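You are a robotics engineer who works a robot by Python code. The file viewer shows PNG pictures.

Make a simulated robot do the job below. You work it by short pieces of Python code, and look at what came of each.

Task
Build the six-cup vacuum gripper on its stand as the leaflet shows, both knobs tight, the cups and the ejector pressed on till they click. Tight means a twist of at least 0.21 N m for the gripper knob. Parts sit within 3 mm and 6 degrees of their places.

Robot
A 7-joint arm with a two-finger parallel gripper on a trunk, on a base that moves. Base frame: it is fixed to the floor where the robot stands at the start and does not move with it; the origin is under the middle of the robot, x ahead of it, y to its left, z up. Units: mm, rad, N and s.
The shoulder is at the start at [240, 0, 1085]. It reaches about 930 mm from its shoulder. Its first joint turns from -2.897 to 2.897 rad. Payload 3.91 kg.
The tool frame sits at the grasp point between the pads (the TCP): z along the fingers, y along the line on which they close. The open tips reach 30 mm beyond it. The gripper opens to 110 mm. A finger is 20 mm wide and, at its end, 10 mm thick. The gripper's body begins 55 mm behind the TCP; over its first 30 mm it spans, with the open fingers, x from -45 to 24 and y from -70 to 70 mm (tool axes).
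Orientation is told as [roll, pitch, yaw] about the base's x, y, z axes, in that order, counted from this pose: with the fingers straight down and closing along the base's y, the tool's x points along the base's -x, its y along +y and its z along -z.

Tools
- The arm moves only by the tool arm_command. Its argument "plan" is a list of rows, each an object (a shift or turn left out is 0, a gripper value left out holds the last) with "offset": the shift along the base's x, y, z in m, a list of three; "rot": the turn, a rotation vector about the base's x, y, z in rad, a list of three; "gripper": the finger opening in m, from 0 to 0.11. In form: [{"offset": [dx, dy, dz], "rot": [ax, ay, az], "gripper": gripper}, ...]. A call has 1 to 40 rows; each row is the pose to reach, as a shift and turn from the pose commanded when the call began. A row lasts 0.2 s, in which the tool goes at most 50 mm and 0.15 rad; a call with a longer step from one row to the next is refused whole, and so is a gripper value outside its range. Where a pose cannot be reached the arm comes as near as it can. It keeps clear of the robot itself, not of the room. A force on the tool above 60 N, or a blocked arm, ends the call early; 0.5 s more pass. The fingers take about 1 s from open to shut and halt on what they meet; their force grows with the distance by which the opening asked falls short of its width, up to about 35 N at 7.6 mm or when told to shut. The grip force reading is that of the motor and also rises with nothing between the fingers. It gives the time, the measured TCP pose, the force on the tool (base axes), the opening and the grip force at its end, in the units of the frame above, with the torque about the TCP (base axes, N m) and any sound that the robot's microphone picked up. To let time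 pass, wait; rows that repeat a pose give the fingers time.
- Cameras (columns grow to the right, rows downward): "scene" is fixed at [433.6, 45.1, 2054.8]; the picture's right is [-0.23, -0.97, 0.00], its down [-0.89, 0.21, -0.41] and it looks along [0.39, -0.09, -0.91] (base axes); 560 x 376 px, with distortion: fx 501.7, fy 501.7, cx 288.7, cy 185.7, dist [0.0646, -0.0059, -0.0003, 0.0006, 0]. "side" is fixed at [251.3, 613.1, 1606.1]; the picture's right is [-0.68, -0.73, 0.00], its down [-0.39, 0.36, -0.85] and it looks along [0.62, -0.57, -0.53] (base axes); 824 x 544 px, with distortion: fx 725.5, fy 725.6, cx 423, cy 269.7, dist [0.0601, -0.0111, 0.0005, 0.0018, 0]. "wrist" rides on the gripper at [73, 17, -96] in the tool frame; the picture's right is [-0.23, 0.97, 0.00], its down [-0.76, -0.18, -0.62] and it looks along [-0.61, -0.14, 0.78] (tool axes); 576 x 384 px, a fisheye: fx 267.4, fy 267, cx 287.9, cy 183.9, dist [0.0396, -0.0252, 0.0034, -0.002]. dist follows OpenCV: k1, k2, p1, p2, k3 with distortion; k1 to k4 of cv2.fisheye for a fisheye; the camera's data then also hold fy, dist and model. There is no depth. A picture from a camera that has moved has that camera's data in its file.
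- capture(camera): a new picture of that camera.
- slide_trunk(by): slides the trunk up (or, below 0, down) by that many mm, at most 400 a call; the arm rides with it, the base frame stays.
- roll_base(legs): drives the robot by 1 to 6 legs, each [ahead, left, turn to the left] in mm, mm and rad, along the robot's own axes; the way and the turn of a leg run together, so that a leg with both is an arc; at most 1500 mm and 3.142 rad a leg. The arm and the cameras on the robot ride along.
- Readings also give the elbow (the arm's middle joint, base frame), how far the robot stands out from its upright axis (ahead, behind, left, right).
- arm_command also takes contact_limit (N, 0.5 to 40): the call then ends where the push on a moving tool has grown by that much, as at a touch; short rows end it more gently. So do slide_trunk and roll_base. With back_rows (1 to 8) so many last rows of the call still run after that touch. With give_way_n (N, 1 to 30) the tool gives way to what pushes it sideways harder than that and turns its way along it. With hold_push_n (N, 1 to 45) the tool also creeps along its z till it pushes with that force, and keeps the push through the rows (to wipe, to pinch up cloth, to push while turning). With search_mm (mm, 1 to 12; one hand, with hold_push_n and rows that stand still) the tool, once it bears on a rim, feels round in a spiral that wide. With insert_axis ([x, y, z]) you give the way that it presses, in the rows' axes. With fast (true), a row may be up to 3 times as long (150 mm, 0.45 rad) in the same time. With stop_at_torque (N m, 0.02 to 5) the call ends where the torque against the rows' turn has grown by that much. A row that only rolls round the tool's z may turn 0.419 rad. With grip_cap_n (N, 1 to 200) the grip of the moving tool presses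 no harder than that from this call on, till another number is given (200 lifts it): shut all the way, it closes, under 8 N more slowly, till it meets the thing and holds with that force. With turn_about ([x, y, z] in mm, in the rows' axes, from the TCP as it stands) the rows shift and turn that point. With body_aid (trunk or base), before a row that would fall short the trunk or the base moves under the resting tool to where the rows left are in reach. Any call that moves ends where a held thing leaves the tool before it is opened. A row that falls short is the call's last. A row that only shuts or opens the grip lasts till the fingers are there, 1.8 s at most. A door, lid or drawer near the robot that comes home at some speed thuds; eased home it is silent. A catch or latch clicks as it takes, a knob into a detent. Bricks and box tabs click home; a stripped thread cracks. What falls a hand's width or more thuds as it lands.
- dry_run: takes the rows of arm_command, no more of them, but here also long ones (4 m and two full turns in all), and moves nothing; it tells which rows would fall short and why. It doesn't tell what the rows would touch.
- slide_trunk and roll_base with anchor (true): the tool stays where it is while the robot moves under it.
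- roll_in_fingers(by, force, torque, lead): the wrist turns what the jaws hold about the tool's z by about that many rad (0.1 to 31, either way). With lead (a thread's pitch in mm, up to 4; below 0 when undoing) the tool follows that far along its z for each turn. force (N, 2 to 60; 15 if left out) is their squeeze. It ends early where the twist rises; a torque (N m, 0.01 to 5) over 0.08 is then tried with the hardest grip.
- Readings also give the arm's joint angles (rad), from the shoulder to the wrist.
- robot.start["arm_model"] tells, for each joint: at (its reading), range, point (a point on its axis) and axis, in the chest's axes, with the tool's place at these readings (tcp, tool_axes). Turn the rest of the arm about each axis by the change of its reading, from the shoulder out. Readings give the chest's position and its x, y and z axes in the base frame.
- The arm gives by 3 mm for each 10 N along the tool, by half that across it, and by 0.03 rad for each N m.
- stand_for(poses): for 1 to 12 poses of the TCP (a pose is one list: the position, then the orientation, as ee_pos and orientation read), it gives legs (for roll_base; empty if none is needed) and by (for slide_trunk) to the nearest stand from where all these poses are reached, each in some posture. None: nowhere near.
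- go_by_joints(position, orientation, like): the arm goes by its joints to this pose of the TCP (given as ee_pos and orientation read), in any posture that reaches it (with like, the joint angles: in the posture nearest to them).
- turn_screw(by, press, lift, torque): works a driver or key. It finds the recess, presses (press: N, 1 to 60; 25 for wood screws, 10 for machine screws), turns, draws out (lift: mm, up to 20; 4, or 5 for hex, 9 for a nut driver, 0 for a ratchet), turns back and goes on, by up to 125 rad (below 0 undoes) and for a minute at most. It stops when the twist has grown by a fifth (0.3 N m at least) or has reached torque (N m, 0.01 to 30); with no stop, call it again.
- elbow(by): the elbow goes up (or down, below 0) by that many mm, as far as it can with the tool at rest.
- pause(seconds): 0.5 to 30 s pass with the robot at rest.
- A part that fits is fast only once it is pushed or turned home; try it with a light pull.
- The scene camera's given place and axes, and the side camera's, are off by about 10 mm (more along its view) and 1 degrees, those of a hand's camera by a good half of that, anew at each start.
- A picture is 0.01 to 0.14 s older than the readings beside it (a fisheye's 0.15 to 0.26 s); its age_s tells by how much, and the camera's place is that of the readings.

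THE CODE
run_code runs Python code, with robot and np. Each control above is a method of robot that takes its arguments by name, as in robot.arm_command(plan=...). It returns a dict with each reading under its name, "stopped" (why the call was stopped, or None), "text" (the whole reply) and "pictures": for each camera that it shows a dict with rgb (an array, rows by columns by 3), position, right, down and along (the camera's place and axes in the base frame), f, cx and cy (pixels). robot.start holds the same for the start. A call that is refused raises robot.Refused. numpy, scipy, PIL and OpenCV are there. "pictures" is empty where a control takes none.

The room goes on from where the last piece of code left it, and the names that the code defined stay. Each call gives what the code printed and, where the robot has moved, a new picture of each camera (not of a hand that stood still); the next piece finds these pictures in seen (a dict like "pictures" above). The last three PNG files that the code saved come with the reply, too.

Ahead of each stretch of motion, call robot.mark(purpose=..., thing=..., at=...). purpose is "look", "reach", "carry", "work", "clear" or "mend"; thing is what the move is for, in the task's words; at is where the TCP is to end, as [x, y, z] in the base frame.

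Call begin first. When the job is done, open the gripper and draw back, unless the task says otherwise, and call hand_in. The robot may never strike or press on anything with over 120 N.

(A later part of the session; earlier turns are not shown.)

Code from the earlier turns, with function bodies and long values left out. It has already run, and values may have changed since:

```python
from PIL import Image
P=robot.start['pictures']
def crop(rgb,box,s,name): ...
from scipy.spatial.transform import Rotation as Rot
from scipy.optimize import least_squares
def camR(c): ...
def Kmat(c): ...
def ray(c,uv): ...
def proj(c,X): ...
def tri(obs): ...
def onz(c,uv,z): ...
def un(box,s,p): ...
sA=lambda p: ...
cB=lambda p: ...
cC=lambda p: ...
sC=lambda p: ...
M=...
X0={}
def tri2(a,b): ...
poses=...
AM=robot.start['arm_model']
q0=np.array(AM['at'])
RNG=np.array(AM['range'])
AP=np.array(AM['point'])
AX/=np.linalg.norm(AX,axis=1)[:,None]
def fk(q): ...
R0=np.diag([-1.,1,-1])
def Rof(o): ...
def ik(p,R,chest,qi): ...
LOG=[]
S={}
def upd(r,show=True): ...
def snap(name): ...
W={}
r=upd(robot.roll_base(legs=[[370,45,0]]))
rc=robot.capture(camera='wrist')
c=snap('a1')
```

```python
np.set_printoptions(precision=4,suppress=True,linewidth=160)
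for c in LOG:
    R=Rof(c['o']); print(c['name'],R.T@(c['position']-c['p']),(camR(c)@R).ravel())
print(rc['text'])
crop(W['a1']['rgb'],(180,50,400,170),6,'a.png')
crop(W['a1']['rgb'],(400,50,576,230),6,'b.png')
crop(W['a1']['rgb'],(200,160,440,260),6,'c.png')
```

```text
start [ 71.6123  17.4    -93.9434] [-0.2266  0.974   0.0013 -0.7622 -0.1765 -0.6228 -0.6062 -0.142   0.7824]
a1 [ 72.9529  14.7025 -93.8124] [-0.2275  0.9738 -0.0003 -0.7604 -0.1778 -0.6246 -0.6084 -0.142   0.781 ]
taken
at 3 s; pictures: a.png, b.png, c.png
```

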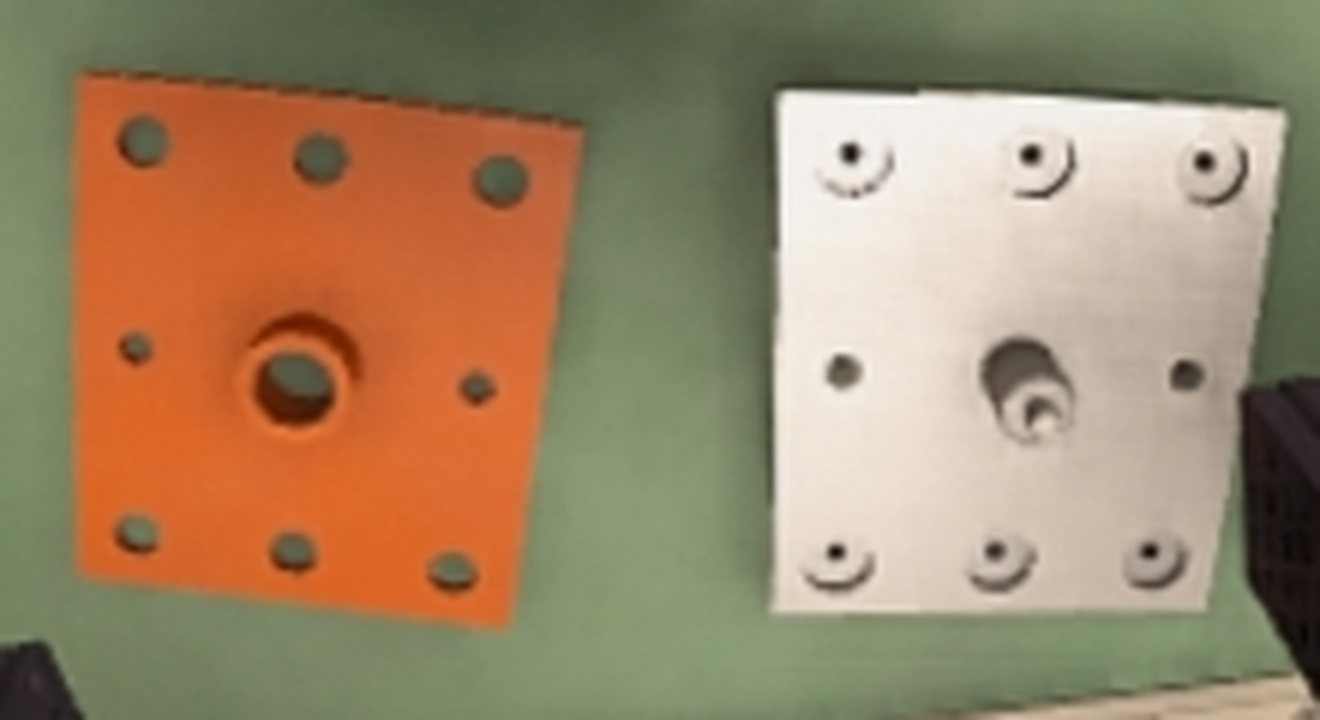

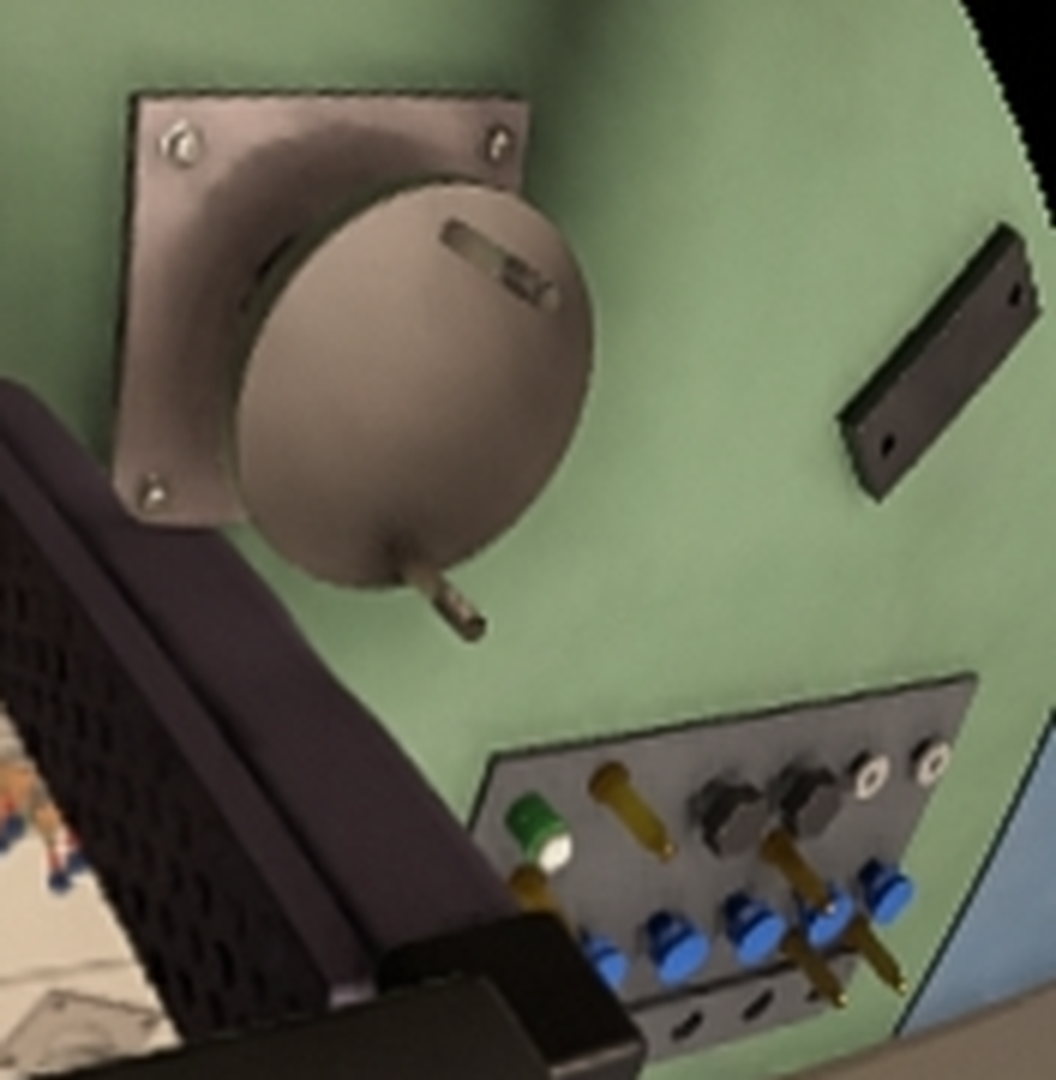

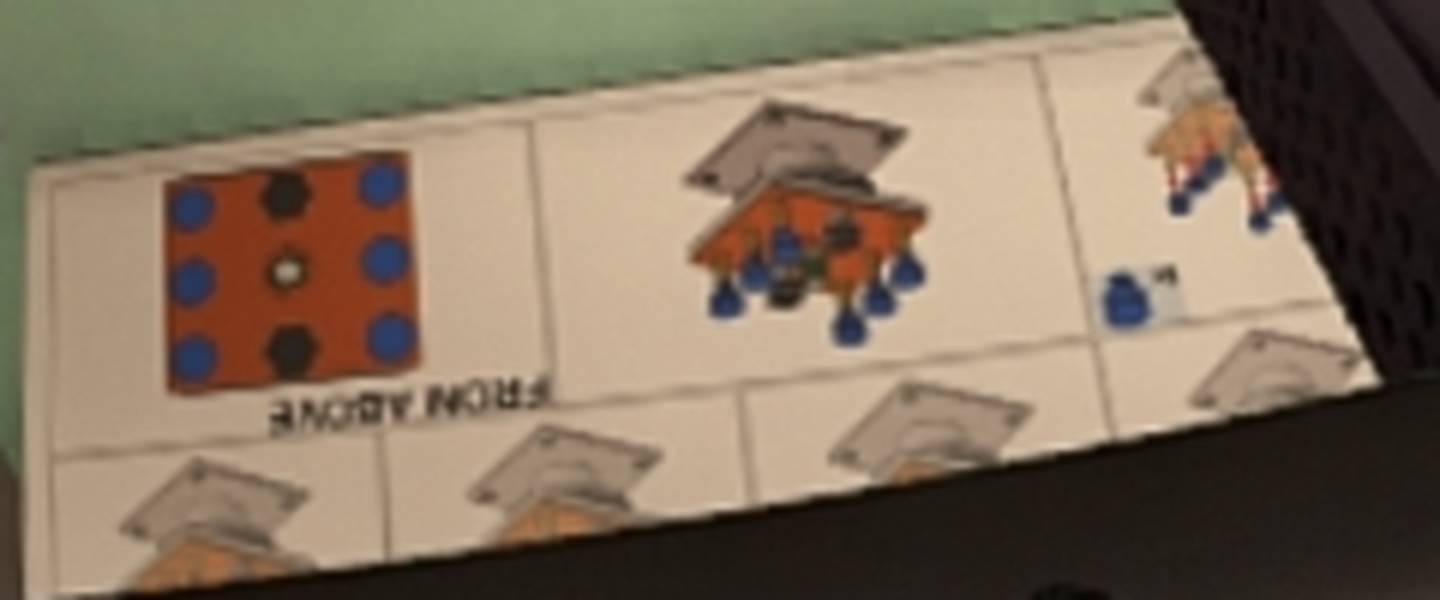

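```python
from scipy.interpolate import PchipInterpolator
RD=[]
def upd(r,show=True):
    for k in ('ee_pos','orientation','force','moment','grip_width','gripper_force','joint angles','elbow','chest position','chest axes'):
        if k in r: S[k]=np.array(r[k],float)
    S['last']=r
    p,R,_=fk(S['joint angles']); A=S['chest axes'].T
    S['fkp']=A@p+S['chest position']; S['fkR']=A@R
    RD.append({k:S[k].copy() for k in S if k!='last'})
    if show:
        t=[l for l in r['text'].split('\n') if not l.startswith(('chest','stands','trunk','robot x'))]
        print(' | '.join(t)); print('   fk',S['fkp'].round(2),rpy(S['fkR']).round(4),'chest',S['chest position'])
    return r
def rpy(R): return Rot.from_matrix(R@R0).as_euler('xyz')
def snap(name):
    r=robot.capture(camera='wrist'); c=dict(r['pictures']['wrist'])
    c.update(name=name,p=S['ee_pos'].copy(),o=S['orientation'].copy(),gw=float(S['grip_width']),fkp=S['fkp'].copy(),fkR=S['fkR'].copy(),q=S['joint angles'].copy(),cmd=CMD['p'].copy(),cyaw=CMD['yaw'])
    LOG.append(c); W[name]=c; return c
upd(robot.start); W['start'].update(fkp=S['fkp'].copy(),fkR=S['fkR'].copy())
upd(r); W['a1'].update(fkp=S['fkp'].copy(),fkR=S['fkR'].copy())
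CMD={'p':np.array([740.5,-352.0,1192.2]),'yaw':-0.0035}
def path(wps,vmax=40.,wmax=0.135,ramp=2.5,nmin=2):
    """wps: list of (x,y,z,yaw); a smooth eased path from the commanded pose. gives list of 4-vectors"""
    Q=np.array([list(CMD['p'])+[CMD['yaw']]]+[list(w) for w in wps],float)
    seg=np.maximum(np.linalg.norm(np.diff(Q[:,:3],axis=0),axis=1)/vmax,np.abs(np.diff(Q[:,3]))/wmax)+1e-6
    s=np.r_[0,np.cumsum(seg)]
    ss=np.linspace(0,s[-1],600)
    D=PchipInterpolator(s,Q)(ss) if len(Q)>2 else Q[0]+np.outer(ss/s[-1],Q[1]-Q[0])
    c=np.r_[0,np.cumsum(np.maximum(np.linalg.norm(np.diff(D[:,:3],axis=0),axis=1)/vmax,np.abs(np.diff(D[:,3]))/wmax)+1e-9)]
    L=c[-1]; n=max(nmin,int(np.ceil(L+min(ramp,np.sqrt(L*ramp)))))
    t=(np.arange(n)+0.5); rr=min(ramp,n/2)
    v=np.minimum(1,np.minimum(t/rr,(n-t)/rr)); u=np.cumsum(v)/v.sum()*L
    return np.array([np.interp(u,c,D[:,i]) for i in range(4)]).T
def rows_of(T,grip=None):
    rows=[]
    for i,w in enumerate(T):
        d={'offset':[float(x) for x in (w[:3]-CMD['p'])/1000],'rot':[0.,0.,float(w[3]-CMD['yaw'])]}
        if grip is not None:
            g=grip[i] if np.ndim(grip) else grip
            if g is not None: d['gripper']=float(g)/1000
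        rows.append(d)
    return rows
def go(wps,grip=None,hold=0,show=True,vmax=40.,**kw):
    T=path(wps,vmax=vmax)
    if hold: T=np.r_[T,[T[-1]]*hold]
    assert len(T)<=40,len(T)
    r=upd(robot.arm_command(plan=rows_of(T,grip),**kw),show)
    if r['stopped'] is None: CMD['p']=T[-1,:3].copy(); CMD['yaw']=float(T[-1,3])
    else: print('STOPPED',r['stopped']); resync()
    return r
def resync():
    CMD['p']=S['fkp'].copy(); y=rpy(S['fkR'])[2]; CMD['yaw']=float(y+2*np.pi*np.round((CMD['yaw']-y)/(2*np.pi)))
def dry(wps):
    T=path(wps); r=robot.dry_run(plan=rows_of(T)); print(len(T),r['text']); return T
T=dry([(815,-250,1130,0.4),(865,-100,1075,1.0),(900,60,1060,1.7),(903,212,1020,2.26)])
print(T.round(2))
```

```text
time_s: 0.0 | ee_pos: [373.3, -394.8, 1192.5] | orientation: [0.0, -0.002, 0.0] | force: [0.6, -0.2, 0.9] | moment: [0.0, 0.01, -0.03] | grip_width: 109.8 | gripper_force: 0.0 | joint angles: [0.222, 2.054, 1.114, 1.731, 0.991, 1.888, 0.977] | elbow: [534.9, -100.2, 1267.1]
   fk [ 373.85 -394.37 1191.82] [ 0.0001 -0.0007  0.0018] chest [ 139.8    0.4 1085.2]
time_s: 2.7 | ee_pos: [740.7, -351.2, 1193.0] | orientation: [0.001, 0.001, -0.004] | force: [0.4, 0.6, 0.4] | moment: [-0.05, 0.04, -0.03] | grip_width: 109.8 | gripper_force: 0.1 | joint angles: [0.222, 2.054, 1.114, 1.731, 0.991, 1.888, 0.977] | elbow: [906.8, -56.5, 1267.3]
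   fk [ 740.21 -352.09 1191.53] [ 0.0001 -0.0003 -0.0017] chest [ 507.5   43.5 1085. ]
20 every row is in reach
[[ 745.26 -346.95 1188.47    0.02]
 [ 759.27 -331.44 1177.43    0.08]
 [ 781.44 -304.21 1159.58    0.19]
 [ 801.46 -274.87 1142.57    0.3 ]
 [ 818.27 -242.99 1126.7     0.43]
 [ 831.97 -209.51 1111.29    0.56]
 [ 843.49 -175.83 1097.07    0.69]
 [ 853.46 -142.51 1085.17    0.83]
 [ 862.39 -109.88 1076.7     0.96]
 [ 870.91  -78.48 1072.2     1.09]
 [ 879.57  -48.52 1069.34    1.22]
 [ 887.62  -19.14 1067.24    1.36]
 [ 894.28   10.54 1065.13    1.49]
 [ 898.74   41.42 1062.27    1.62]
 [ 900.52   74.27 1057.79    1.76]
 [ 901.58  108.81 1050.53    1.89]
 [ 902.38  144.77 1040.89    2.02]
 [ 902.87  181.98 1029.6     2.16]
 [ 902.99  204.5  1022.42    2.23]
 [ 903.    212.   1020.      2.26]]
at 3 s; pictures: scene, wrist, side
```

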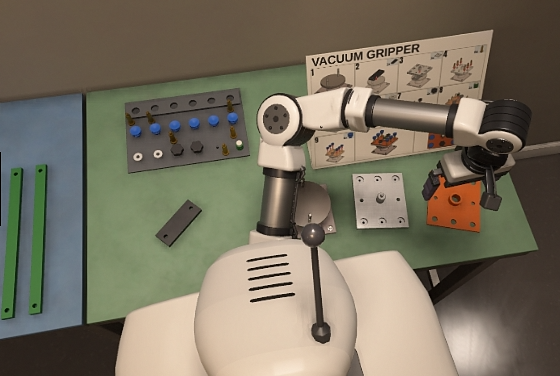

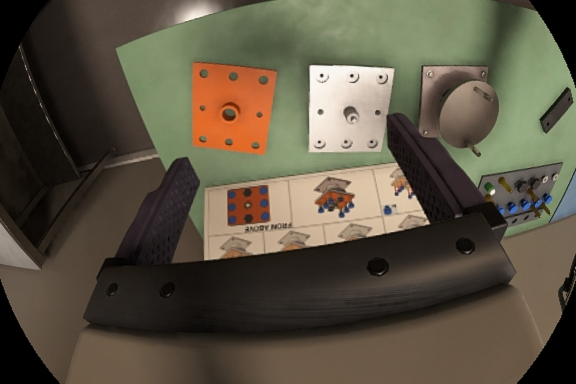

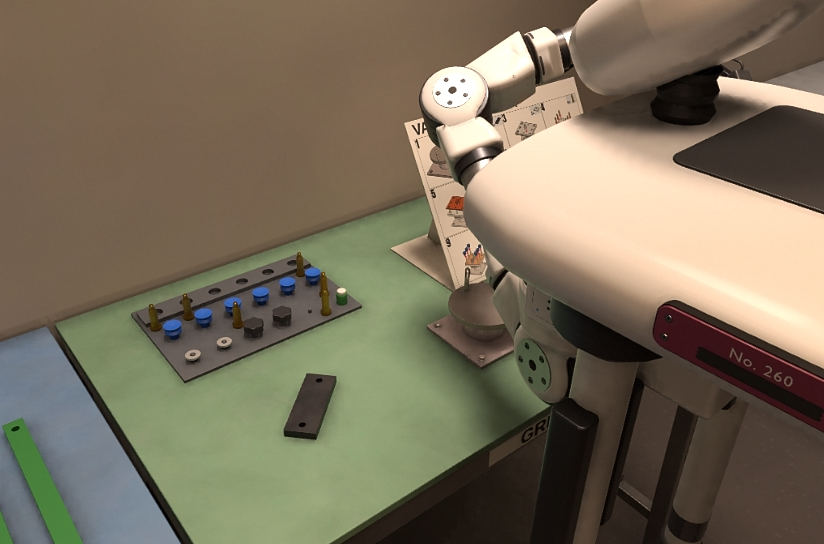

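```python
robot.mark(purpose='reach',thing='spacer',at=[903,212,1010])
r=go([(815,-255,1125,0.4),(858,-130,1075,0.95)])
c=snap('a2')
crop(c['rgb'],(0,0,576,300),2.5,'a.png')
print(CMD, c['position'])
```

```text
time_s: 5.2 | ee_pos: [857.2, -129.0, 1074.8] | orientation: [-0.003, -0.004, 0.953] | force: [0.1, -0.6, 0.5] | moment: [-0.02, -0.05, -0.03] | grip_width: 109.8 | gripper_force: 0.1 | joint angles: [-0.632, 1.841, 1.058, 2.297, 1.025, 1.751, 0.401] | elbow: [902.2, 219.7, 1198.7] | joints allow a turn about the tool's z of: [2.618, -3.491]
   fk [ 856.3  -129.27 1074.55] [-0.0017 -0.0041  0.9511] chest [ 507.5   43.5 1085.1]
{'p': array([ 858., -130., 1075.]), 'yaw': 0.9499999999999998} [ 802.4 -180.  1169.6]
at 5 s; pictures: scene, wrist, side, a.png
```

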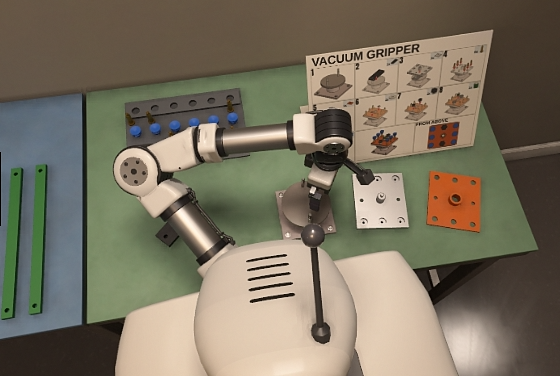

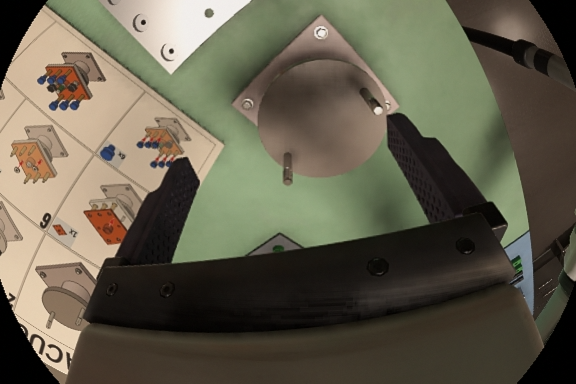

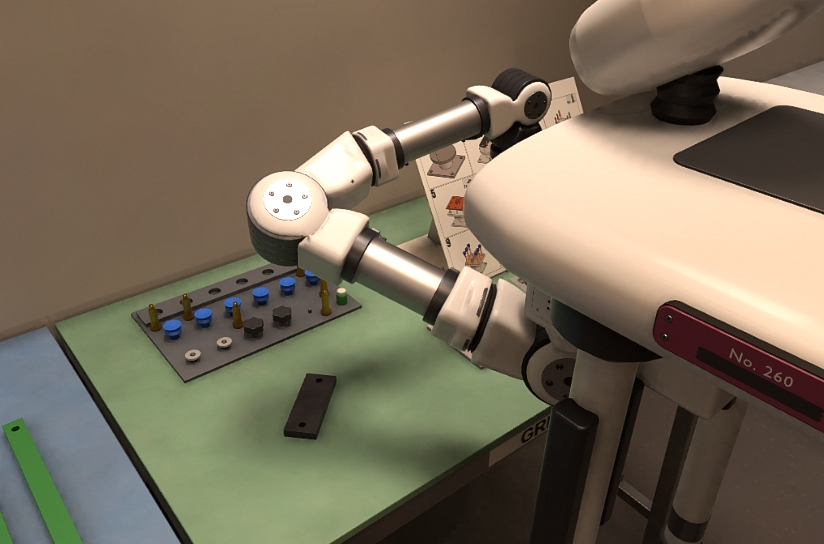

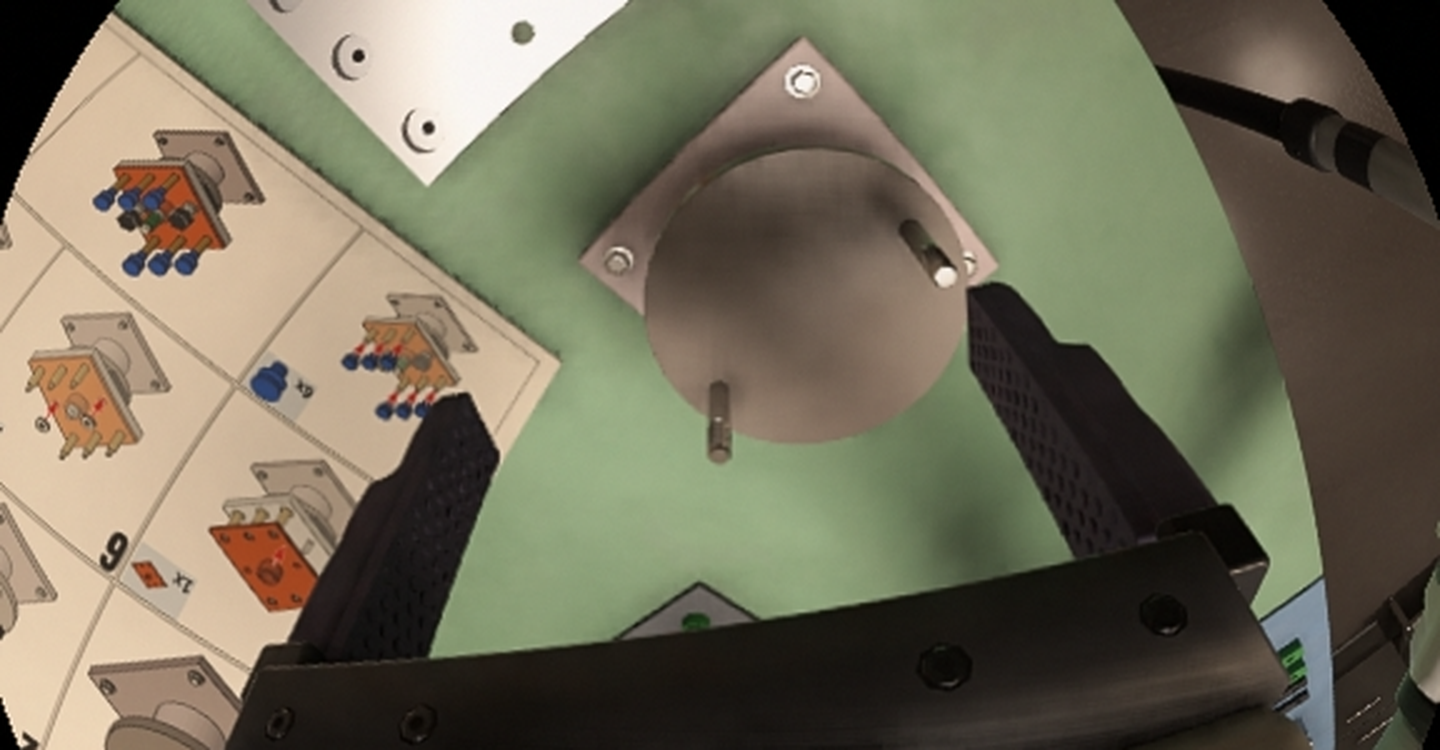

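```python
r=go([(895,40,1065,1.6),(903,212,1000,2.26)],grip=70)
c=snap('a3')
crop(c['rgb'],(0,0,576,300),2.5,'a.png')
print(CMD, c['position'])
```

```text
time_s: 8.1 | ee_pos: [902.9, 214.3, 999.3] | orientation: [0.001, 0.004, 2.26] | force: [0.4, 0.5, 0.4] | moment: [-0.02, 0.04, 0.0] | grip_width: 70.2 | gripper_force: 0.1 | joint angles: [-1.707, 1.751, 1.283, 2.292, 1.244, 1.663, 0.253] | elbow: [594.2, 398.5, 1158.9] | joints allow a turn about the tool's z of: [2.793, -1.222]
   fk [902.87 213.41 999.11] [ 0.0008 -0.0005  2.2584] chest [ 507.6   43.6 1085.5]
{'p': array([ 903.,  212., 1000.]), 'yaw': 2.26} [ 938.1  147.  1094.3]
at 8 s; pictures: scene, wrist, side, a.png
```

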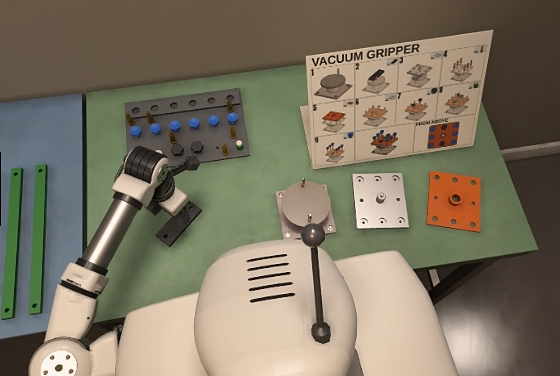

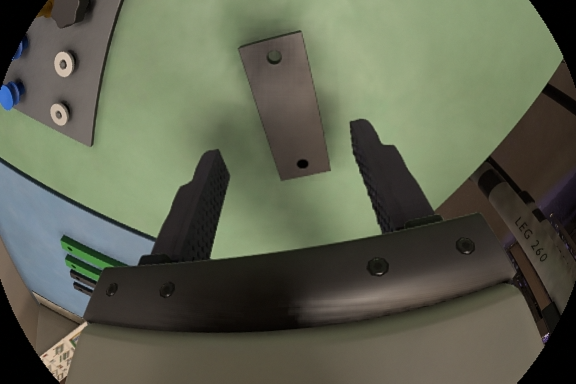

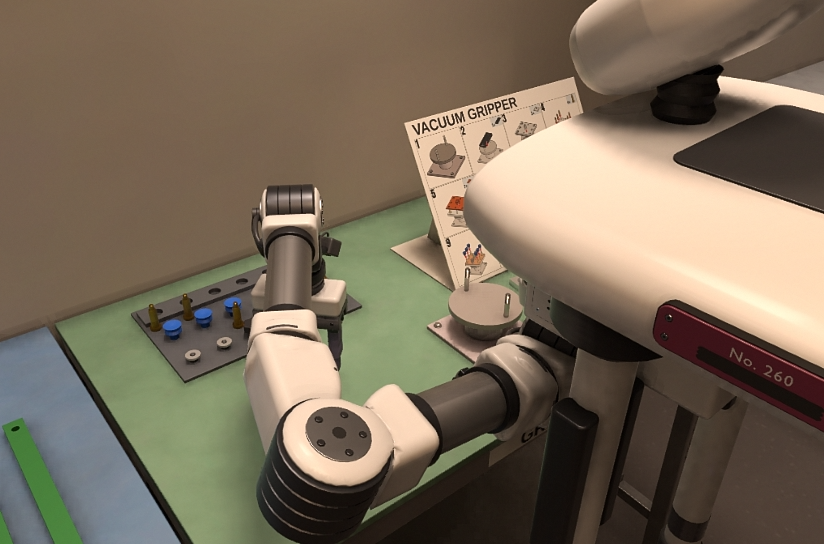

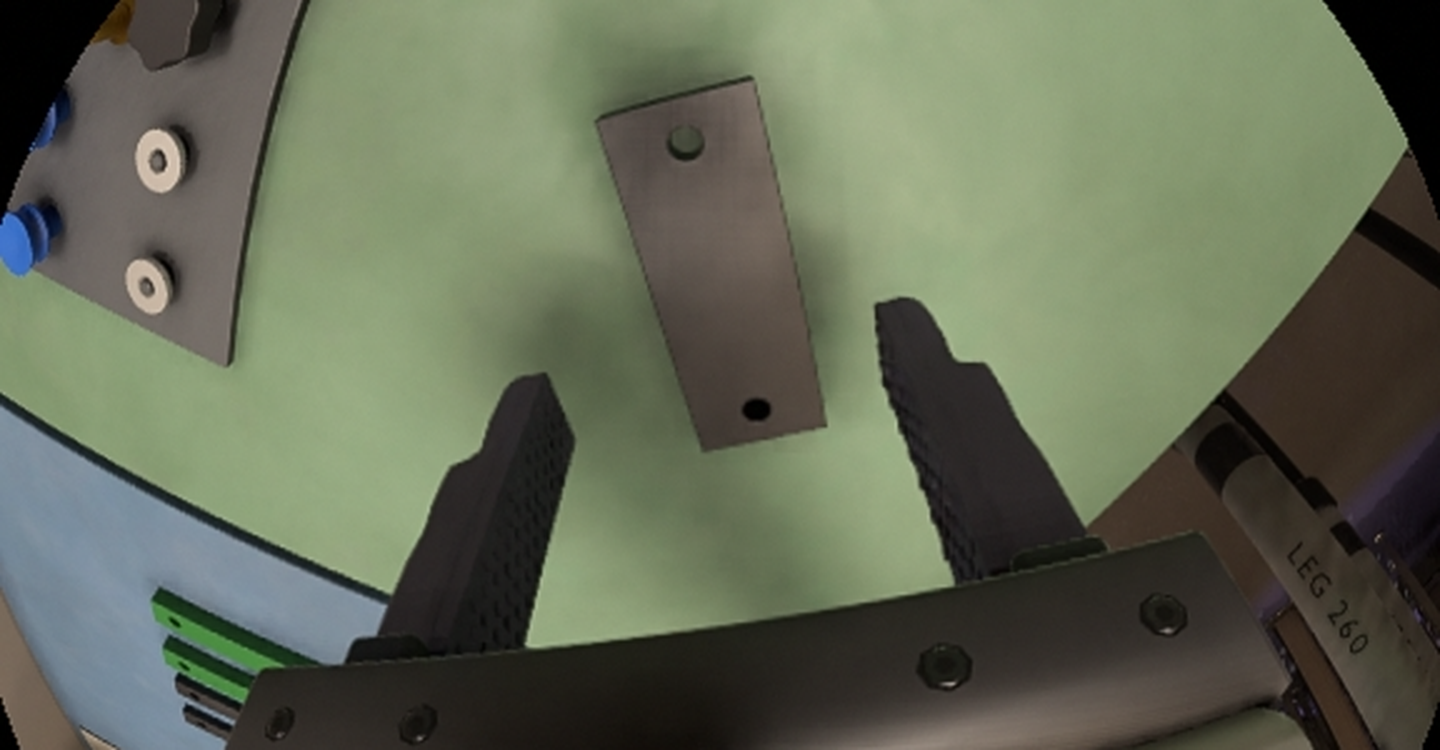

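```python
OBS=[]
for k,(a,b) in M.items():
    OBS.append(('scene',k,a)); OBS.append(('side',k,b))
def add(view,box,s,d):
    for k,p in d.items(): OBS.append((view,k,un(box,s,p)))
add('a1',(180,50),6,dict(oNR=(76,72),oNL=(585,126),oFR=(76,577),oFL=(510,629),ohR=(135,348),ohL=(477,387),oring=(295,386),gNR=(778,91),gNL=(1286,110),gFR=(772,611),gFL=(1206,609),ghR=(843,371),ghL=(1186,375),gtop=(1042,424)))
add('a1',(400,50),6,dict(baseNR=(137,97),baseNL=(530,101),studN_bot=(453,232),studN_top=(548,295),studF_bot=(405,562),studF_top=(473,626),sphN=(1017,294),sphF=(887,444),trayNR=(497,755),trayNL=(977,678),ej=(554,850),w1=(932,762),w2=(872,777),s6t=(668,852)))
add('a2',(0,0),2.5,dict(baseNR=(804,37),baseNL=(998,267),gFL=(428,185),ghL=(523,32),studN_bot=(910,230),studN_top=(945,274),studF_bot=(719,389),studF_top=(720,454),trayNR=(700,584)))
add('a3',(0,0),2.5,dict(sphF=(685,142),sphN=(757,409),w1=(147,287),w2=(158,161),trayNL=(228,365)))
add('start',(0,0),2.5,dict(oNR=(706,570),oNL=(842,584),gNR=(897,578)))
# nominal hand-eye
HE_p=np.mean([c['fkR'].T@(c['position']-c['fkp']) for c in LOG],0)
HE_R=Rot.from_matrix([c['fkR'].T@camR(c).T for c in LOG]).mean().as_matrix()
for c in LOG: print(c['name'],c['fkR'].T@(c['position']-c['fkp']),Rot.from_matrix(c['fkR'].T@camR(c).T@HE_R.T).as_rotvec())
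HE_p0=np.array([73.,17,-95.5]); HE_R0=HE_R.copy()
def rv(v): return Rot.from_rotvec(v).as_matrix()
def mkcam(c,pos,Rwc):
    d={k:c[k] for k in ('f','fy','cx','cy','dist','model','rgb')}; d['position']=pos; d['right'],d['down'],d['along']=Rwc.T; return d
def toolpose(c): 
    p=0.5*c['fkp']+0.5*c['p']; R=Rot.from_matrix([c['fkR'],Rof(c['o'])]).mean().as_matrix(); return p,R
def wcam(c,he,dp=np.zeros(6)):
    p,R=toolpose(c); R=rv(dp[3:])@R; p=p+dp[:3]
    return mkcam(c,p+R@(HE_p0+he[:3]),R@rv(he[3:])@HE_R0)
def fcam(n,d): return mkcam(P[n],P[n]['position']+d[:3],rv(d[3:])@camR(P[n]).T)
names=list(M); wv=['start','a1','a2','a3']
def unpack(x):
    cams={'scene':fcam('scene',x[0:6]),'side':fcam('side',x[6:12])}; he=x[12:18]
    for i,n in enumerate(wv): cams[n]=wcam(W[n],he,x[18+6*i:24+6*i])
    return cams,dict(zip(names,x[18+6*len(wv):].reshape(-1,3)))
sig=np.r_[[10]*3,[.012]*3,[10]*3,[.012]*3,[4]*3,[.007]*3,np.tile([.6]*3+[.002]*3,len(wv))]
flat=[['gFL','gFR','gNL','gNR','ghL','ghR'],['oFL','oFR','oNL','oNR','ohL','ohR'],['trayNL','trayNR','trayFL'],['c1','c2','c3','c4','c5','c6'],['baseNL','baseNR','baseFL'],['sphF','sphN'],['s%dt'%i for i in range(1,7)],['studF_top','studN_top'],['studF_bot','studN_bot']]
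def res(x):
    cams,X=unpack(x); r=[x[:len(sig)]/sig]
    for v in cams:
        o=[(k,uv) for vv,k,uv in OBS if vv==v]
        r.append(((proj(cams[v],np.array([X[k] for k,_ in o]))-np.array([u for _,u in o]))/0.3).ravel())
    for g in flat:
        z=np.array([X[k][2] for k in g]); r.append((z-z.mean())/0.2)
    return np.concatenate(r)
x=np.r_[np.zeros(len(sig)),np.array([X0[k] for k in names]).ravel()]
s=least_squares(res,x,loss='soft_l1',x_scale=np.r_[sig,np.ones(3*len(names))],max_nfev=60); xb=s.x
CAMS,X1=unpack(xb); print(s.cost,len(s.fun)); print(xb[:len(sig)].reshape(-1,6))
cov=np.linalg.inv(s.jac.T@s.jac); sd=np.sqrt(np.diag(cov)); print(sd[12:18])
for i,k in enumerate(names): print(k,X1[k].round(1),sd[len(sig)+3*i:len(sig)+3*i+3].round(1))
for v,k,uv in OBS:
    e=proj(CAMS[v],X1[k])-uv
    if np.abs(e).max()>0.7: print('res',v,k,e)
```

```text
start [ 72.2513  17.1042 -94.5318] [ 0.0009 -0.0014  0.0013]
a1 [ 72.3076  15.6704 -95.3966] [-0.001  -0.0015  0.0028]
a2 [ 72.2105  14.249  -95.3792] [ 0.0009  0.0015 -0.0023]
a3 [ 73.6313  15.0025 -95.2199] [-0.0009  0.0014 -0.0018]
67.56780432193301 376
[[ -2.9026   4.7334   6.4696   0.0012  -0.0005   0.0071]
 [-11.8065  15.3939   2.6728  -0.0124   0.0128   0.0021]
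 [  0.1415  -1.7851   1.3866  -0.0103   0.0022   0.0012]
 [ -0.1176   0.1765   0.0541   0.0009   0.0001   0.0007]
 [  0.124    0.2443  -0.3723  -0.0005  -0.001    0.0061]
 [  0.356   -1.4569   0.0839  -0.0013   0.0007  -0.0036]
 [ -0.309    0.1158   0.1554   0.0001   0.0005  -0.0009]]
[1.5959 1.5711 3.9148 0.0023 0.0023 0.0034]
studF_top [902.3 -92.3 995.7] [1.4 1.2 4.2]
studN_top [811.6 -86.4 995.7] [1.  1.  4.2]
studF_bot [902.5 -92.  955.6] [1.4 1.2 4.2]
studN_bot [811.8 -86.1 955.6] [1.  1.  4.2]
baseNL [796.8 -19.4 900.8] [1.  0.9 4.3]
baseNR [ 788.1 -149.5  900.7] [1.1 1.1 4.3]
baseFL [925.2 -27.8 900.7] [1.7 1.4 4.3]
gFL [ 927.2 -229.4  905.1] [1.7 1.6 4.3]
gFR [ 901.8 -352.3  905.1] [1.9 1.9 4.3]
gNL [ 784.7 -199.9  905. ] [1.2 1.2 4.3]
gNR [ 759.3 -323.2  905. ] [1.5 1.5 4.3]
ghL [ 852.7 -231.8  905.2] [1.4 1.4 4.3]
ghR [ 834.5 -321.1  905.1] [1.7 1.6 4.3]
gtop [ 844.1 -276.9  936.3] [1.6 1.5 4.3]
oFL [ 893.4 -426.   899. ] [2.2 2.1 4.4]
oFR [ 845.9 -542.8  899. ] [2.5 2.5 4.4]
oNL [ 759.2 -370.1  899. ] [1.7 1.7 4.4]
oNR [ 711.2 -485.8  899. ] [2.1 2.1 4.4]
ohL [ 819.9 -414.2  899. ] [2.  1.9 4.4]
ohR [ 785.1 -498.4  899. ] [2.2 2.2 4.4]
oring [ 802.4 -455.9  913.7] [2.1 2.1 4.5]
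trayNL [1063.2  325.2  899. ] [2.5 2.3 4.3]
trayNR [1042.2   14.2  899.1] [1.9 1.6 4.3]
trayFL [1273.3  312.   899. ] [3.6 2.9 4.3]
w1 [1096.   293.8  911.6] [2.5 2.2 4.3]
w2 [1092.8  243.4  911.7] [2.5 2.1 4.3]
k1 [1087.5  192.8  926.2] [2.9 2.2 4.6]
k2 [1084.9  142.2  925.7] [2.5 2.  4.4]
ej [1071.4   34.4  923.7] [2.1 1.8 4.3]
c1 [1166.6  288.6  925. ] [3.  2.5 4.3]
c2 [1163.   238.6  925. ] [2.8 2.3 4.3]
c3 [1159.8  187.9  925. ] [2.7 2.2 4.3]
c4 [1156.3  137.9  925. ] [2.6 2.2 4.3]
c5 [1153.1   87.6  925. ] [2.6 2.1 4.3]
c6 [1149.5   37.1  925. ] [2.5 2.1 4.3]
s1t [1207.9  300.   944.5] [3.2 2.6 4.3]
s2t [1200.4  247.8  944.5] [3.  2.5 4.3]
s3t [1127.5  199.4  944.4] [2.6 2.2 4.3]
s4t [1189.4   36.6  944.4] [2.7 2.2 4.3]
s5t [1108.4   43.5  944.5] [2.4 2.  4.3]
s6t [1062.7   73.6  944.5] [2.1 1.8 4.3]
s1b [1205.2  300.9  903.8] [3.4 2.6 4.6]
s2b [1198.4  249.2  903.5] [3.2 2.5 4.5]
s3b [1126.3  200.4  903.3] [2.8 2.2 4.5]
s4b [1188.7   37.9  903.1] [2.9 2.3 4.6]
s5b [1105.3   45.6  905.7] [2.6 2.  4.5]
s6b [1060.8   74.7  904.6] [2.7 2.  4.6]
sphF [928.3 184.  906.4] [1.7 1.5 4.3]
sphN [869.6 253.9 906.4] [1.6 1.6 4.3]
leafTL [1117.7 -147.5 1161.3] [2.5 2.2 4.1]
leafTR [1086.7 -568.7 1162.5] [3.2 3.4 4.3]
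leafBR [ 936.3 -558.3  898.4] [2.9 3.1 4.7]
res side gFL [-0.182  -0.7575]
res a1 studF_bot [-1.0546 -2.1927]
res start oNR [-0.7564 -0.0515]
res start oNL [ 0.8351 -0.3027]
at 8 s; pictures: none, as the robot has not moved
```

```python
from PIL import ImageDraw
def zoom(c,box,s,name=None,pts=None,curves=None,gain=1.0,gam=1.0,grid=10):
    a=c['rgb'] if isinstance(c,dict) else c
    a=(np.clip((a/255.)**gam*gain,0,1)*255).astype(np.uint8)
    box=[int(b) for b in box]
    im=Image.fromarray(a).crop(box); im=im.resize((int(im.width*s),int(im.height*s)),Image.BICUBIC); d=ImageDraw.Draw(im)
    T=lambda uv:((uv[0]+0.5-box[0])*s,(uv[1]+0.5-box[1])*s)
    if grid:
        for u in range((box[0]//grid+1)*grid,box[2],grid):
            x=T((u,0))[0]; d.line([(x,0),(x,6)],fill=(255,255,0)); d.text((x+2,6),str(u),fill=(255,255,0))
        for v in range((box[1]//grid+1)*grid,box[3],grid):
            y=T((0,v))[1]; d.line([(0,y),(6,y)],fill=(255,255,0)); d.text((8,y-5),str(v),fill=(255,255,0))
    for cv in curves or []:
        for uv in cv:
            x,y=T(uv); d.rectangle([x-.6,y-.6,x+.6,y+.6],fill=(255,0,255))
    for uv in (pts if pts is not None else []):
        x,y=T(uv); d.line([(x-5,y),(x+5,y)],fill=(255,0,0)); d.line([(x,y-5),(x,y+5)],fill=(255,0,0))
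    if name: im.save(name)
    return im
def tile(ims,name,cols=None):
    cols=cols or len(ims); w=max(i.width for i in ims); h=max(i.height for i in ims); rows=-(-len(ims)//cols)
    o=Image.new('RGB',(w*cols,h*rows))
    for k,i in enumerate(ims): o.paste(i,((k%cols)*w,(k//cols)*h))
    o.save(name)
HE=xb[12:18].copy()
def tcam(c,he=None):
    he=HE if he is None else he
    return mkcam(c,HE_p0+he[:3],rv(he[3:])@HE_R0)
ims=[]
for n,boxes in (('a1',[(160,145,220,205),(375,103,435,163)]),('a3',[(185,140,245,200),(338,108,398,168)])):
    c=W[n]; g=c['gw']/2; tc=tcam(c)
    pts=proj(tc,[[x,y,30] for x in (-10,10) for y in (-g,g,-g-10,g+10)])
    for b in boxes: ims.append(zoom(c,b,10,pts=pts,gam=0.55))
tile(ims,'a.png',2)
```

```text
at 8 s; pictures: a.png
```

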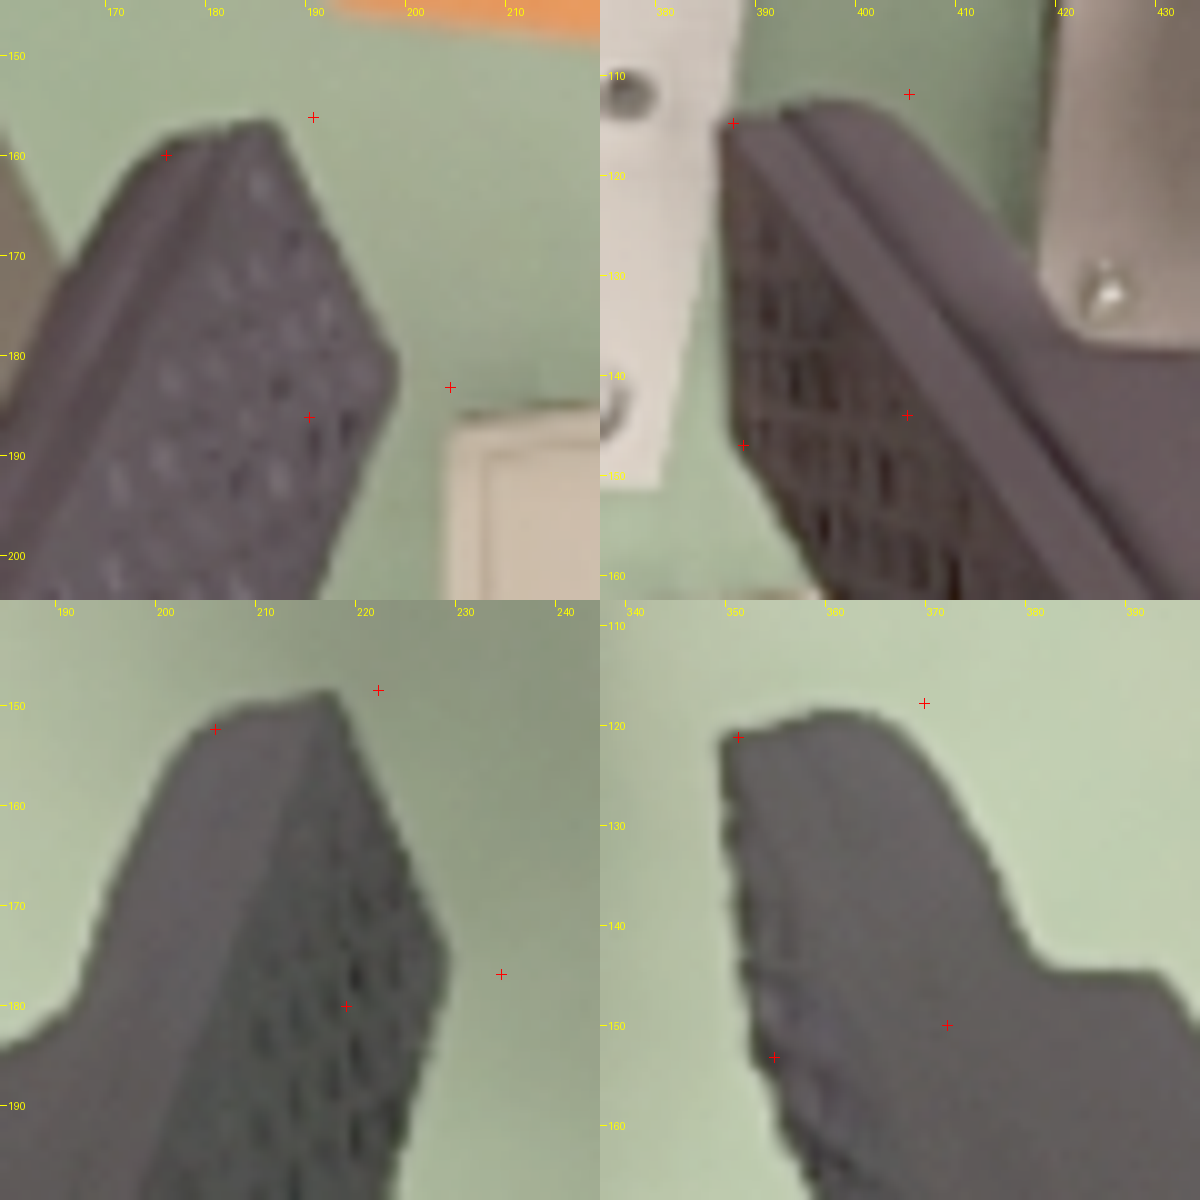

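```python
FOBS=[(109.8,1,-1,(186.8,156.3)),(109.8,-1,-1,(199.5,181)),(109.8,1,1,(386.2,114.7)),(109.8,-1,1,(387.4,146.5)),
      (70.1,1,-1,(218,148.4)),(70.1,-1,-1,(229.6,175)),(70.1,1,1,(349.3,121.2)),(70.1,-1,1,(352.5,152.5))]
OBS=[o for o in OBS if not (o[0]=='a1' and o[1]=='studF_bot')]
def fres(he,fp):
    tc=tcam(W['a1'],he)
    X=[[sx*(10+fp[0]),sy*(g/2+fp[1]),30+fp[2]] for g,sx,sy,_ in FOBS]
    return np.r_[((proj(tc,X)-np.array([f[3] for f in FOBS]))/0.4).ravel(),fp/np.array([.7,.4,.4])]
def res2(x): return np.r_[res(x[:-3]),fres(x[12:18],x[-3:])]
s=least_squares(res2,np.r_[xb,0,0,0],loss='soft_l1',x_scale=np.r_[sig,np.ones(3*len(names)+3)],max_nfev=60); xb2=s.x
CAMS,X1=unpack(xb2[:-3]); print(s.cost,len(s.fun)); print(xb2[:len(sig)].reshape(-1,6),xb2[-3:]); print(fres(xb2[12:18],xb2[-3:]).round(1))
cov=np.linalg.inv(s.jac.T@s.jac); sd=np.sqrt(np.diag(cov)); print(sd[12:18])
HE=xb2[12:18].copy()
for k in ['studF_top','studN_top','studF_bot','studN_bot','baseNL','gFL','ghL','ghR','oFL','ohL','ohR','trayNL','sphF','sphN','leafBR']:
    i=names.index(k); print(k,X1[k].round(1),sd[len(sig)+3*i:len(sig)+3*i+3].round(1))
c=CAMS['a3']; zs=X1['sphF'][2]
cor=np.array([onz(c,un((0,0),2.5,p),zs) for p in [(597,122),(753,80),(827,426),(704,452)]]); print(cor,cor.mean(0),np.linalg.norm(cor-np.roll(cor,1,0),axis=1))
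ims=[zoom(W['a3'],(230,20,320,80),8),zoom(W['a3'],(260,135,350,195),8),zoom(P['side'],(270,365,360,445),7)]
tile(ims,'a.png',2)
```

```text
65.1404109461464 393
[[ -3.4934   4.0363   1.0424   0.0004  -0.0016   0.0124]
 [-14.082   10.6034  -1.1445  -0.0127   0.0119   0.0075]
 [ -1.3307  -0.2165   2.8074  -0.0076   0.0012  -0.0042]
 [ -0.0416  -0.0452   0.1149   0.0001  -0.0004  -0.0003]
 [ -0.0363   0.5543  -0.4184   0.0009  -0.0008   0.0058]
 [  0.5028  -1.9937   0.0674  -0.0016   0.0011  -0.004 ]
 [ -0.2974   0.1804   0.1701   0.0001   0.0006  -0.001 ]] [-0.5667  0.2664 -0.0226]
[-0.8 -0.6  0.3  1.9  0.2  0.6 -0.5 -1.8  0.2 -0.1  0.7  1.4 -0.3  0.1  0.2 -1.3 -0.8  0.7 -0.1]
[0.5931 0.3753 0.9227 0.0021 0.0022 0.0019]
studF_top [901.6 -90.8 995.2] [0.7 0.7 1.2]
studN_top [811.4 -85.3 995.2] [0.6 0.7 1.2]
studF_bot [901.9 -90.5 955.1] [0.7 0.7 1.3]
studN_bot [811.5 -85.1 955.1] [0.6 0.7 1.2]
baseNL [796.4 -18.8 900.5] [0.7 0.7 1.3]
gFL [ 927.4 -227.2  905.1] [1.  0.8 1.4]
ghL [ 853.1 -229.9  905.2] [0.8 0.7 1.4]
ghR [ 835.5 -319.   905.1] [1.  0.8 1.4]
oFL [ 894.9 -423.3  898.8] [1.3 1.  1.5]
ohL [ 821.6 -411.9  898.9] [1.2 1.  1.5]
ohR [ 787.4 -496.1  898.9] [1.3 1.2 1.5]
trayNL [1059.8  325.9  899. ] [1.  1.3 1.4]
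sphF [926.3 184.4 906.1] [0.7 0.8 1.3]
sphN [867.4 253.7 906.1] [0.8 0.9 1.3]
leafBR [ 938.3 -554.9  898.4] [1.9 2.  2.2]
[[950.5032 189.1299 906.0899]
 [917.8014 160.8536 906.0899]
 [842.5214 249.0193 906.0899]
 [875.518  277.8322 906.0899]] [896.586  219.2088 906.0899] [116.1502  43.2314 115.9322  43.806 ]
at 8 s; pictures: a.png
```

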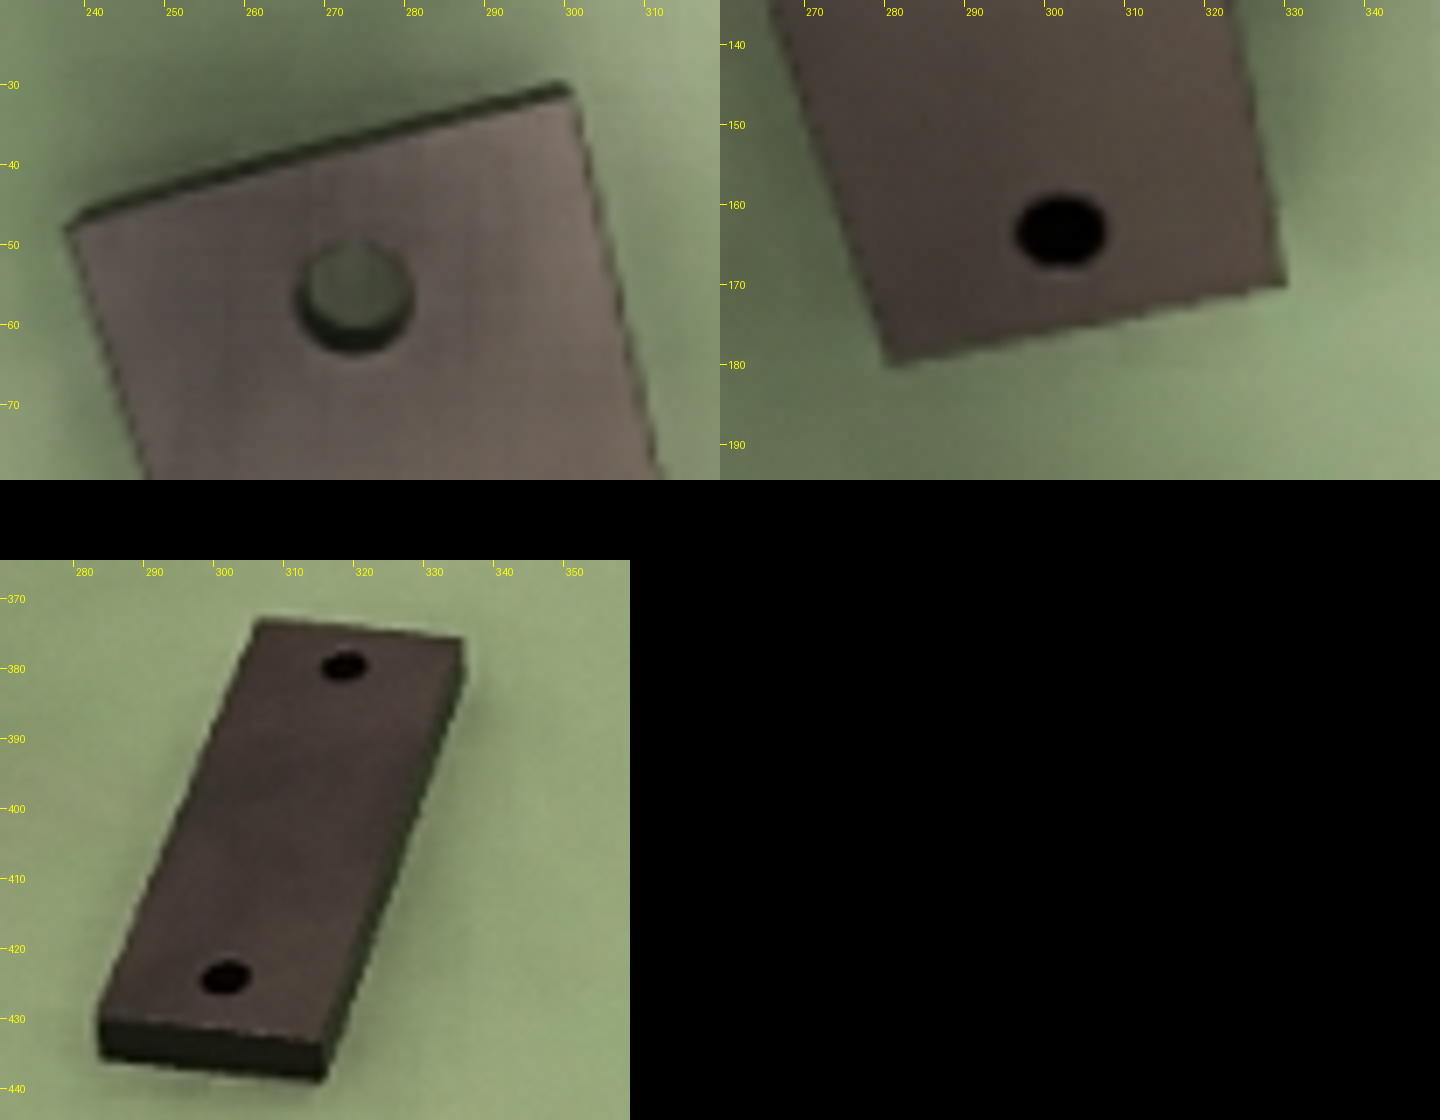

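```python
robot.mark(purpose='reach',thing='spacer',at=[896.6,219,927.5])
r=go([(897.5,217.5,965,2.272),(896.8,218.5,928,2.275)],grip=62)
c=snap('a4')
tc=tcam(c)
zoom(c,(180,0,420,240),4,'a.png',pts=proj(tc,[[x,y,22] for x in (-58,58) for y in (-22,22)]+[[45,0,22],[-45,0,22]]),gam=0.8)
```

```text
time_s: 9.2 | ee_pos: [898.3, 219.4, 930.7] | orientation: [-0.003, 0.0, 2.273] | force: [3.9, -0.5, 6.1] | moment: [-0.12, 0.07, 0.05] | grip_width: 61.9 | gripper_force: 0.0 | joint angles: [-1.735, 1.672, 1.457, 2.353, 1.421, 1.58, 0.241] | elbow: [581.8, 401.7, 1124.3] | joints allow a turn about the tool's z of: [2.793, -3.142]
   fk [897.38 217.92 929.67] [-0.0024 -0.0006  2.2723] chest [ 508.    42.4 1085.5]
at 9 s; pictures: scene, wrist, side, a.png
```

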